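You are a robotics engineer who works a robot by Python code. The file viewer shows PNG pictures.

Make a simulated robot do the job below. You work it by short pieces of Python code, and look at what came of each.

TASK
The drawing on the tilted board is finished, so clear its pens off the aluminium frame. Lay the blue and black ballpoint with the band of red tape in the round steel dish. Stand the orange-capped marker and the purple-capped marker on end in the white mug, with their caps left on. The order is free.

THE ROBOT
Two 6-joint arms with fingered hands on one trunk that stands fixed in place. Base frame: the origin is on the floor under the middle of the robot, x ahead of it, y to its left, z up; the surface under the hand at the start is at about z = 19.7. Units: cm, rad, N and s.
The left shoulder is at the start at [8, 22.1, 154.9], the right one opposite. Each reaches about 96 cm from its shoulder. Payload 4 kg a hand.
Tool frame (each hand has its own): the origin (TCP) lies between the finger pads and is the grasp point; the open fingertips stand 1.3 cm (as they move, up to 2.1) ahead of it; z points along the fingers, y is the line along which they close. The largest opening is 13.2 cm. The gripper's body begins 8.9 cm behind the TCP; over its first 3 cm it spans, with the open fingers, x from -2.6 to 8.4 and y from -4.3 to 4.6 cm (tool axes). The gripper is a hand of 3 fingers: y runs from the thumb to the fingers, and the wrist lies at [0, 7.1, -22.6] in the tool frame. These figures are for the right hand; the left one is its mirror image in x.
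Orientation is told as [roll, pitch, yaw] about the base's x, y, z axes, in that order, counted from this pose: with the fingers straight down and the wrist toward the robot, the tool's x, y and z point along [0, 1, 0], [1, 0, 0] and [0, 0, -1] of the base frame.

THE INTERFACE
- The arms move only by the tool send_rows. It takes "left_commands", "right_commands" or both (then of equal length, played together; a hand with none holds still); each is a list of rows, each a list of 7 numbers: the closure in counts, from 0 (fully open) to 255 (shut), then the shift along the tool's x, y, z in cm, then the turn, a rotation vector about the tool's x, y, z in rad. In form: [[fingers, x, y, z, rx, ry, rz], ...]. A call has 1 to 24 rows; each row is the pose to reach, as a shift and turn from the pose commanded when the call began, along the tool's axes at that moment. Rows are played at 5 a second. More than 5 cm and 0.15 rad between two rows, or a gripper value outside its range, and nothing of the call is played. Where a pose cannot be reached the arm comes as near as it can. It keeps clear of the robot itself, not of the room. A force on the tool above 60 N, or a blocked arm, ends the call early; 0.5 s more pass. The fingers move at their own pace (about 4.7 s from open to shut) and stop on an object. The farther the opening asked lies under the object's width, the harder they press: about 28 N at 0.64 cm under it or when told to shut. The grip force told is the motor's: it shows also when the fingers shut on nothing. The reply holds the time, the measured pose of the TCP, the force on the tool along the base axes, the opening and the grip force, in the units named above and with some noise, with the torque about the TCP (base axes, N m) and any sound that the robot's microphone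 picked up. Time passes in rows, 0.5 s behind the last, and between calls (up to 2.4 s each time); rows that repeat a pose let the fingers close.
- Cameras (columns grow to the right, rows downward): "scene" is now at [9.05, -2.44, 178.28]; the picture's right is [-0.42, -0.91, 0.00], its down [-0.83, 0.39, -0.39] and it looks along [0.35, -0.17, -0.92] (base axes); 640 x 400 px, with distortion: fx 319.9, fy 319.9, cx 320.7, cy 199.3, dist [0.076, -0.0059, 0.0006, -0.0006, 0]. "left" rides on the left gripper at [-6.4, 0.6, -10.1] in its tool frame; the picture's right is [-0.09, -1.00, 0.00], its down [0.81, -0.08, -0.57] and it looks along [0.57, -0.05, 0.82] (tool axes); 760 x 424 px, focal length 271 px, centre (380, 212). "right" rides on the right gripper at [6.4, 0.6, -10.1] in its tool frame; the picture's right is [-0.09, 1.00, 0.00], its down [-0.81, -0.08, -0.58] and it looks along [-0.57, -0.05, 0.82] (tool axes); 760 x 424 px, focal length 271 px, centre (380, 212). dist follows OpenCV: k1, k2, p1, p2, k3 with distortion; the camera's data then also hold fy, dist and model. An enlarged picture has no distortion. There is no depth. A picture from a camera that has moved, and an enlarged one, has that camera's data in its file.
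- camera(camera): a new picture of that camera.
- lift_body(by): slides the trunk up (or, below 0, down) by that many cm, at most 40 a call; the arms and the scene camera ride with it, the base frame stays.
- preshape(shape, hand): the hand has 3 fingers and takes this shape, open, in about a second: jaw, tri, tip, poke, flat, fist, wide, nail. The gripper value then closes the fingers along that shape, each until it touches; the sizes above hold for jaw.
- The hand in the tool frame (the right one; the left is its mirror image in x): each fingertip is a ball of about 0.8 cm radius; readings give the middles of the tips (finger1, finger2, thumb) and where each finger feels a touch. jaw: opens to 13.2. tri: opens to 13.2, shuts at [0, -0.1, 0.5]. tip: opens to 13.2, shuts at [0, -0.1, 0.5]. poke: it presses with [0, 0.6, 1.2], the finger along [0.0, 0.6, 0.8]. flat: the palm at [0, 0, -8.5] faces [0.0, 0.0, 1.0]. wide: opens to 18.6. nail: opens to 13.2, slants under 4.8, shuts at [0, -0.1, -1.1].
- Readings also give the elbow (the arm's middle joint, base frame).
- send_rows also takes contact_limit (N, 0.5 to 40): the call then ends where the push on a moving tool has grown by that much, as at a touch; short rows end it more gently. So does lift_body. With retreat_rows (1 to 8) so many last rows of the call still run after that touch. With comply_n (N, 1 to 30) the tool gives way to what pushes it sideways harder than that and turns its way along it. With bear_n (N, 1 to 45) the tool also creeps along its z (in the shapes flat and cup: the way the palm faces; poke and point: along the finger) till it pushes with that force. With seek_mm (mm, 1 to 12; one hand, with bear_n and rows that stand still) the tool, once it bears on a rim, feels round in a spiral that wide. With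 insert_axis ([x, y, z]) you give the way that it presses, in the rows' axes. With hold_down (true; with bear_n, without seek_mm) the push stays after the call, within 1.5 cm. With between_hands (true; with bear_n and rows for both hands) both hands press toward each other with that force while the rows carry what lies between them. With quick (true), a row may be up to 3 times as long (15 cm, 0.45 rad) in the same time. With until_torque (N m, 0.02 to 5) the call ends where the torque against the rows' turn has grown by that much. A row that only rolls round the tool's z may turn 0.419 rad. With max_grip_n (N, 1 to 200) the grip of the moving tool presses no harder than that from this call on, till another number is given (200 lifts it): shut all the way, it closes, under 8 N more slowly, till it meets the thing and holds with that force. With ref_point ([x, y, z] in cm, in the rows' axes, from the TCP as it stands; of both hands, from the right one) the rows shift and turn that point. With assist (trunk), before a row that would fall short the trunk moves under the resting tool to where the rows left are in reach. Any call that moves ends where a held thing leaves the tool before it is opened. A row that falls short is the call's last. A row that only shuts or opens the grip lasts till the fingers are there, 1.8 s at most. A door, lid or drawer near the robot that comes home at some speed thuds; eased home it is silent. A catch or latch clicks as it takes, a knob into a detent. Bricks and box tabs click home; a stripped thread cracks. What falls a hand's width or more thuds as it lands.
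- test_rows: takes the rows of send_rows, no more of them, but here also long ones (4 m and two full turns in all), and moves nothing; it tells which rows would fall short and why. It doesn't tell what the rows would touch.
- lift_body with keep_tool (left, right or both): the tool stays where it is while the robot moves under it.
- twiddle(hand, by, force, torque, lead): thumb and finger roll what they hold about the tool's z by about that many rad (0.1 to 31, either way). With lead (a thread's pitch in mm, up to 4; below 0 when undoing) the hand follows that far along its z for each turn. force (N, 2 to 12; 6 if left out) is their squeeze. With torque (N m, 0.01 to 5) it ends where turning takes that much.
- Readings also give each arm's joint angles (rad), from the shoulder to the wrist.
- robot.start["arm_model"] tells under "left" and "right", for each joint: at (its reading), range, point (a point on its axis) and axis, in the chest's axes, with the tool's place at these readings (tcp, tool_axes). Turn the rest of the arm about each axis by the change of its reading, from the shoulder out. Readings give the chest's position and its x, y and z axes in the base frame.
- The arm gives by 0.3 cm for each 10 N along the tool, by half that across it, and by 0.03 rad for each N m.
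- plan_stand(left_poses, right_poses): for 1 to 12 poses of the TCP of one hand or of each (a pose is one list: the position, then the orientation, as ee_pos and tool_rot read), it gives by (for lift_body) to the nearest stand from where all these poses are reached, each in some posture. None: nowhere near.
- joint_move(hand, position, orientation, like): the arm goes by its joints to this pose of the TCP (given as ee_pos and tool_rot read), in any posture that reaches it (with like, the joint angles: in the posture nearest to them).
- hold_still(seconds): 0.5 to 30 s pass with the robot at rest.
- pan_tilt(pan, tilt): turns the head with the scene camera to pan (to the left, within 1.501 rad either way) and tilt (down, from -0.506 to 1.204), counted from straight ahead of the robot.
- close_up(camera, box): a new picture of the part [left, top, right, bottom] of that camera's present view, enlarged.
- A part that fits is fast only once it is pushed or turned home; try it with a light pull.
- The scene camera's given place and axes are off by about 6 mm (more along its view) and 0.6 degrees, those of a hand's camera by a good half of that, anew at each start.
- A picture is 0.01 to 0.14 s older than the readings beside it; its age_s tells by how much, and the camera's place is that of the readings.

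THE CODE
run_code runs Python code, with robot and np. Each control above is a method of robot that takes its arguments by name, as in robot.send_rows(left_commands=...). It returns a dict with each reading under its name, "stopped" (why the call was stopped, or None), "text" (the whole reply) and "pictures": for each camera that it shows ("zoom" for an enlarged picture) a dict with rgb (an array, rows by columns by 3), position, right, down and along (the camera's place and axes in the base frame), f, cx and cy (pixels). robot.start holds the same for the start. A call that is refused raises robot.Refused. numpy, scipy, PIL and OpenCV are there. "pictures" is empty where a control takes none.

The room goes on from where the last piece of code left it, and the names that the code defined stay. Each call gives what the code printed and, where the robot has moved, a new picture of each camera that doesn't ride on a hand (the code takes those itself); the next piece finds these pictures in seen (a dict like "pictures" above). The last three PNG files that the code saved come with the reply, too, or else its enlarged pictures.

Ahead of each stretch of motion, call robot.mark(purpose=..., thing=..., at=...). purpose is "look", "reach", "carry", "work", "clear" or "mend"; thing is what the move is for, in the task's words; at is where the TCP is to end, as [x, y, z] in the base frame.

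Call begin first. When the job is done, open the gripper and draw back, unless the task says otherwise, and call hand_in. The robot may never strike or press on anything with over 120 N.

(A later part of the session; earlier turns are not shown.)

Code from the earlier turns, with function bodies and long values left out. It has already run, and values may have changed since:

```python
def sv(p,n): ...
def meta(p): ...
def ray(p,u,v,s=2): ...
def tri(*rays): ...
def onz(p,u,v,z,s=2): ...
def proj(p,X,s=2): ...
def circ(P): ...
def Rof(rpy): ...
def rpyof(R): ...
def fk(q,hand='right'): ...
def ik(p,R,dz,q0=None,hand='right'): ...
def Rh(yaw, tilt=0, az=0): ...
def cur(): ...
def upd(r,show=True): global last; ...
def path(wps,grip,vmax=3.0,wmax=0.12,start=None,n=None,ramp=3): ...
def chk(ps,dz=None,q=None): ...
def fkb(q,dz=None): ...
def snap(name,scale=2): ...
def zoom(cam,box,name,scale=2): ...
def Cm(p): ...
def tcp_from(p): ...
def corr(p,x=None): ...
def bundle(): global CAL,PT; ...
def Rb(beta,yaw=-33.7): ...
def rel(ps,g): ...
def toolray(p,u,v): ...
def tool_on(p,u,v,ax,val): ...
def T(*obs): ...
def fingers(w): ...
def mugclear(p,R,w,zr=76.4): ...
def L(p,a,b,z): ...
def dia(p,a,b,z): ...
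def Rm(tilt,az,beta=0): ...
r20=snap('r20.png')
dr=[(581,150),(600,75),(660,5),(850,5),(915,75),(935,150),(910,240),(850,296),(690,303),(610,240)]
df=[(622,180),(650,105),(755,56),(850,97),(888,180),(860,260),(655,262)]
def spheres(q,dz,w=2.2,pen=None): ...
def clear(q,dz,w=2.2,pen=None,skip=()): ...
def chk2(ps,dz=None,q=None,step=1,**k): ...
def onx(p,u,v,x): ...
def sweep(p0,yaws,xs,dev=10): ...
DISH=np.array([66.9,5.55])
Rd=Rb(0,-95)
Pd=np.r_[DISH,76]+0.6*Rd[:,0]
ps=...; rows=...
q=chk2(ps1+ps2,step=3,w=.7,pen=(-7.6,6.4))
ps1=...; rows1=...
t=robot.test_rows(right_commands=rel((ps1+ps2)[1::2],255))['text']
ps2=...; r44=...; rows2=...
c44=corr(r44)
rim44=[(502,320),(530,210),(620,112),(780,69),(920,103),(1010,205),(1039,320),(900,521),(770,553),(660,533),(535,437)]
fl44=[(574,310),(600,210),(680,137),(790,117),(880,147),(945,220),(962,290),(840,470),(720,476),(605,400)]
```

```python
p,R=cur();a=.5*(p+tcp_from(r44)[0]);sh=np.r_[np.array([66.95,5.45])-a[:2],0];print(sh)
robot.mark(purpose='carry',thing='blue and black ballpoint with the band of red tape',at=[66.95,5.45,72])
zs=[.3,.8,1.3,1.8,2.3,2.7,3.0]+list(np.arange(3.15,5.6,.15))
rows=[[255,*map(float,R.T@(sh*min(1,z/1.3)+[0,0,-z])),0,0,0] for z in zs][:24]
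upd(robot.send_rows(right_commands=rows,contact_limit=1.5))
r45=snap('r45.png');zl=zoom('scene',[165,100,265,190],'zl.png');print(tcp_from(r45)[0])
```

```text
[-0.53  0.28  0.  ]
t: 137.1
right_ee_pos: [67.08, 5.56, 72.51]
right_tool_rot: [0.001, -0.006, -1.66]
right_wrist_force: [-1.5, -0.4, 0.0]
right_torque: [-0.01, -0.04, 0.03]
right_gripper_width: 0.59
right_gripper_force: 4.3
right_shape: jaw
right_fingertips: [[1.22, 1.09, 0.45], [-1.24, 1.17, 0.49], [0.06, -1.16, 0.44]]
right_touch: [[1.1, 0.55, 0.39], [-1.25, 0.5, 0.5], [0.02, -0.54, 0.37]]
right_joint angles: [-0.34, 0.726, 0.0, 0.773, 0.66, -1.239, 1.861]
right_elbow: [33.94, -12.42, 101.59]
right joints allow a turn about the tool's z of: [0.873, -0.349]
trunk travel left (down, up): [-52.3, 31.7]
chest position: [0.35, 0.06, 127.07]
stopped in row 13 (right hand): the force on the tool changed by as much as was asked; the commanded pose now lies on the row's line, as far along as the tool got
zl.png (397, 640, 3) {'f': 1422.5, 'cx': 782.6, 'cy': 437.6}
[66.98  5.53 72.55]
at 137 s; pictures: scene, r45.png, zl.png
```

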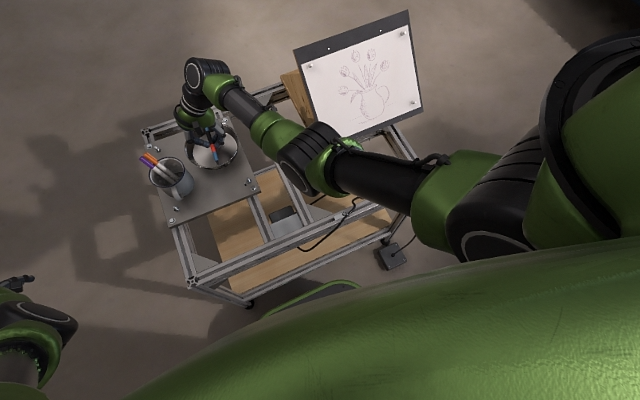

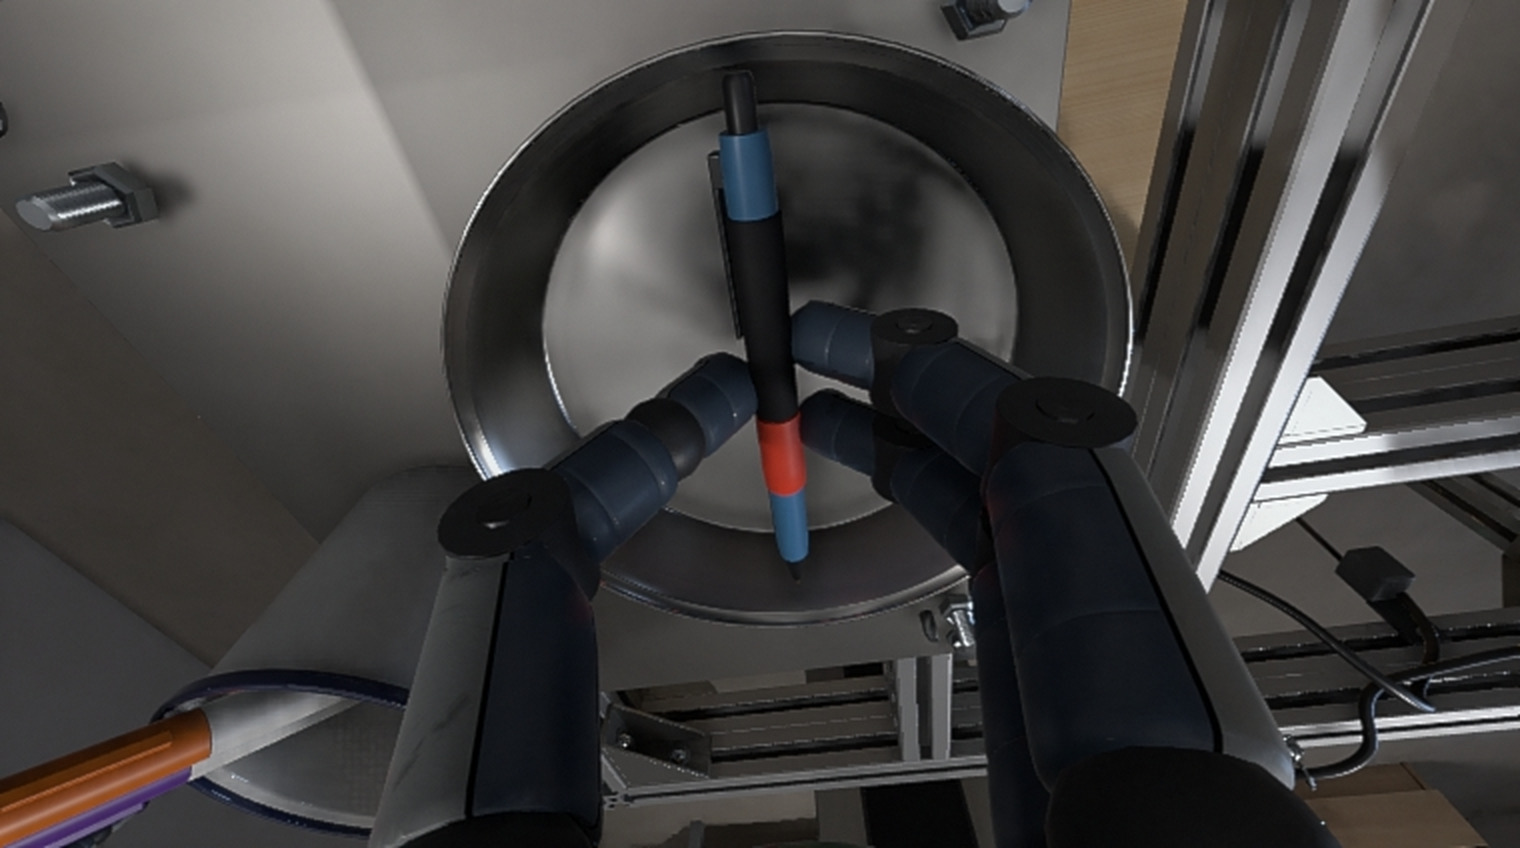

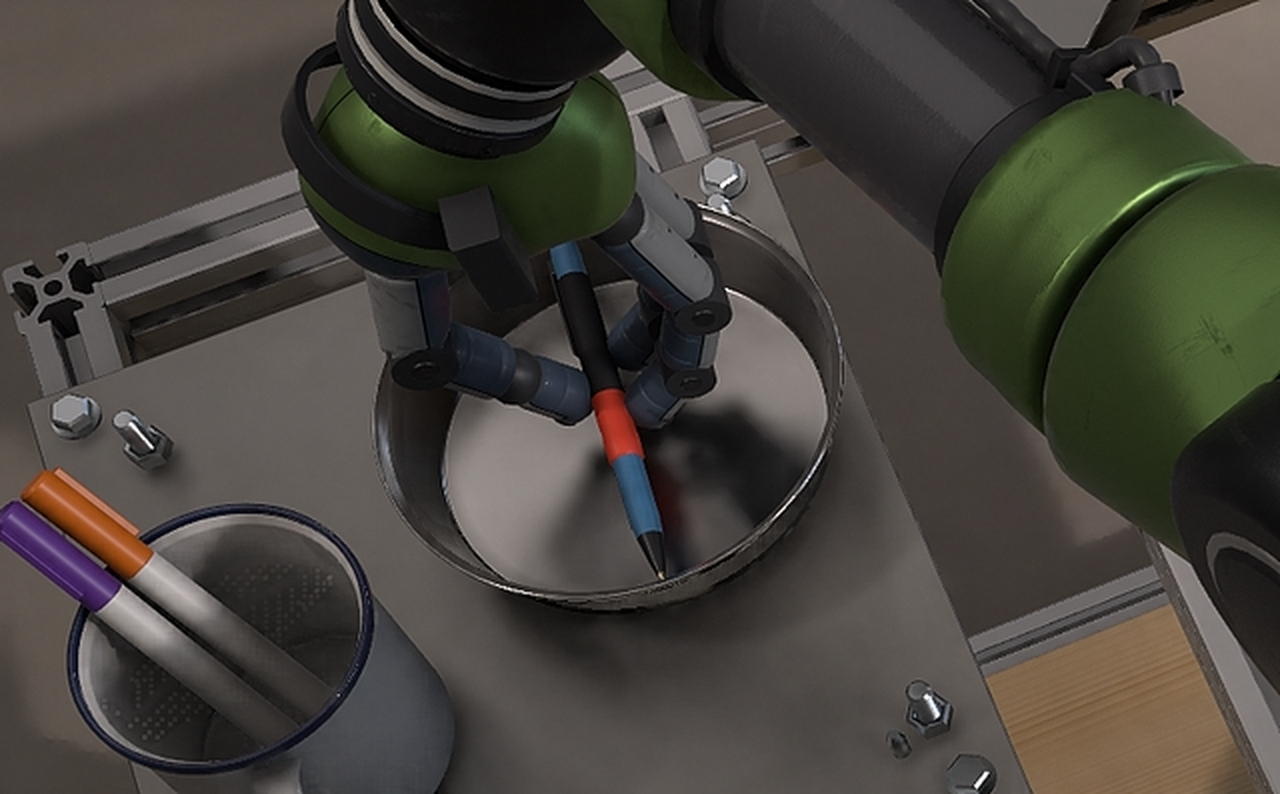

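```python
p,R=cur()
robot.mark(purpose='clear',thing='blue and black ballpoint with the band of red tape',at=[60,-3,88])
rows,ps=path([(p+[0,0,6],R),([60,-3,88],R)],lambda s:200-170*s,vmax=2.2,ramp=4)
rows=[[205,0,0,0,0,0,0]]*2+rows
print(len(rows));chk2(ps,step=3,w=8)
t=robot.test_rows(right_commands=rows)['text'];print(t)
if 'every row' in t: upd(robot.send_rows(right_commands=rows))
zm=zoom('scene',[125,100,265,220],'zm.png');r46=snap('r46.png')
```

```text
15
[67.08  5.56 73.05] [-0.34  0.74  0.    0.75  0.66 -1.24  1.86] 0.0 (0.6, 'finger', 'plate')
[67.08  5.56 77.88] [-0.34  0.72  0.    0.94  0.63 -1.37  1.96] 0.0 (1.1, 'finger', 'mug')
[65.41  3.54 83.52] [-0.32  0.66  0.    1.21  0.63 -1.55  2.07] 0.0 (4.5, 'finger', 'mug')
[61.93 -0.67 86.89] [-0.27  0.56  0.    1.49  0.65 -1.73  2.14] 0.0 (9.8, 'finger', 'board3')
[60. -3. 88.] [-0.23  0.51  0.    1.61  0.67 -1.8   2.16] 0.0 (7.4, 'finger', 'board3')
every row is in reach
right fingertips at the last pose, as now bent (base frame): [[61.0, -4.3, 87.4], [58.6, -4.2, 87.4], [60.0, -1.9, 87.5]]
t: 141.4
right_ee_pos: [59.77, -2.93, 87.88]
right_tool_rot: [0.003, -0.006, -1.66]
right_wrist_force: [-0.1, 0.6, -0.3]
right_torque: [0.01, 0.01, 0.01]
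right_gripper_width: 11.7
right_gripper_force: 0.1
right_shape: jaw
right_fingertips: [[1.18, 6.63, 0.51], [-1.21, 6.68, 0.45], [-0.04, -6.81, 0.41]]
right_joint angles: [-0.232, 0.496, 0.0, 1.63, 0.672, -1.803, 2.159]
right_elbow: [28.43, -17.14, 95.96]
right joints allow a turn about the tool's z of: [0.873, -0.349]
trunk travel left (down, up): [-52.3, 31.7]
chest position: [0.32, 0.02, 127.07]
zm.png (397, 640, 3) {'f': 1066.2, 'cx': 729.3, 'cy': 328.0}
at 141 s; pictures: scene, zm.png, r46.png
```

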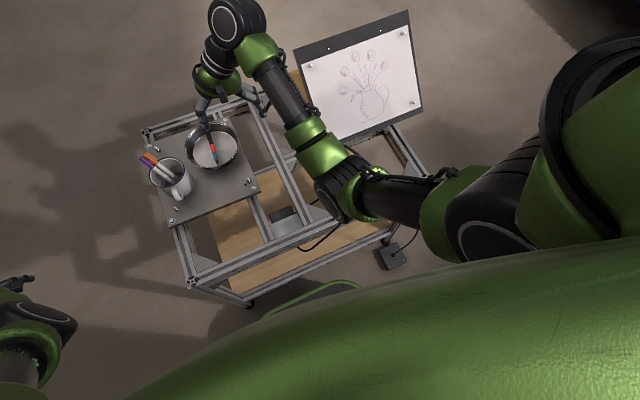

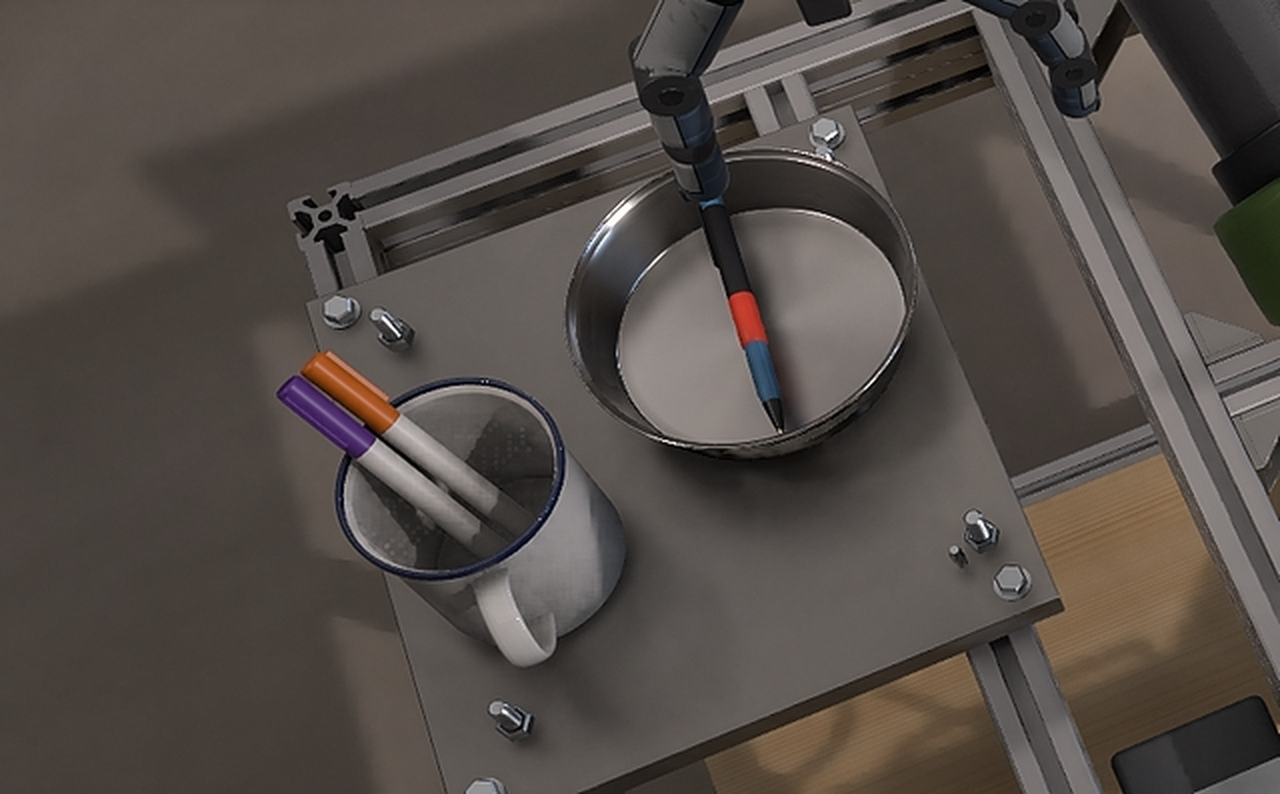

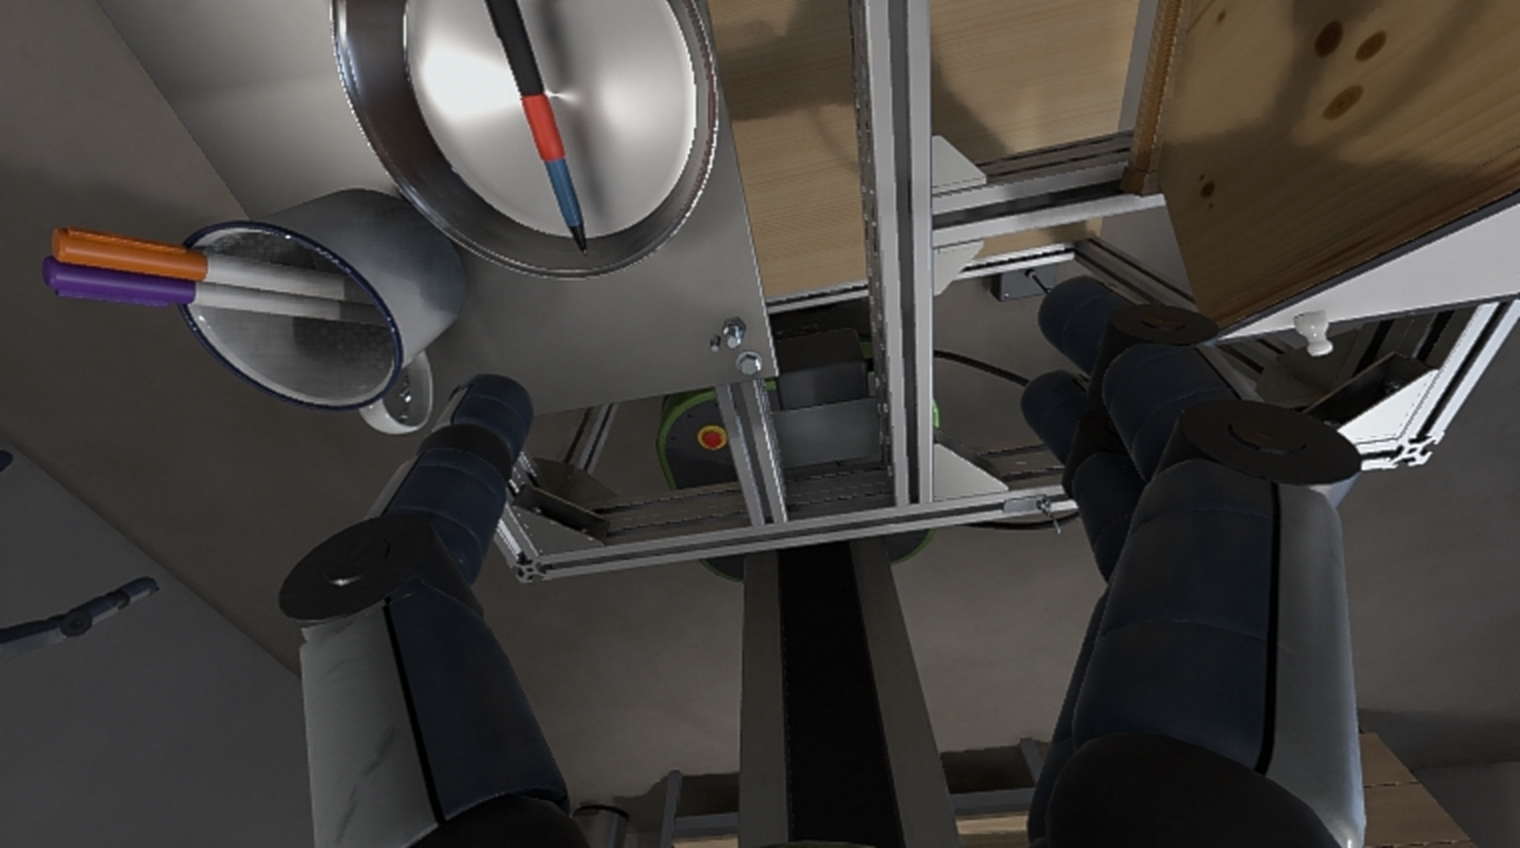

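```python
print('bp tip',T((zm,782,432),(r46,586,255)),'bp middle',T((zm,740,294),(r46,535,96)))
for n,a1,a2,b1,b2 in [('orange',(313,365),(58,243),(388,422),(203,264)),('purple',(289,387),(50,272),(366,447),(192,292))]:
    A_=T((zm,*a1),(r46,*a2))[0];B_=T((zm,*b1),(r46,*b2))[0];v=(A_-B_)/np.linalg.norm(A_-B_);print(n,A_,'lean',np.degrees(np.arccos(v[2])).round(0),'foot',A_-13.6*v)
print('mug',circ([onz(corr(zm),*q,76.7) for q in [(339,495),(400,402),(480,381),(540,408),(562,465),(530,535),(435,577),(370,555)]]))
```

```text
bp tip (array([59.61,  5.96, 71.81]), [0.1, 0.1]) bp middle (array([66.29,  5.42, 72.46]), [0.08, 0.08])
orange [65.17 20.52 79.41] lean 41.0 foot [57.97 15.38 69.08]
purple [64.41 21.49 79.61] lean 43.0 foot [56.71 16.46 69.58]
mug (array([59.93, 17.57]), np.float64(4.22), np.float64(0.03))
at 141 s; pictures: none, as the robot has not moved
```

Request:
hand_in()

```text
Handed in.
```

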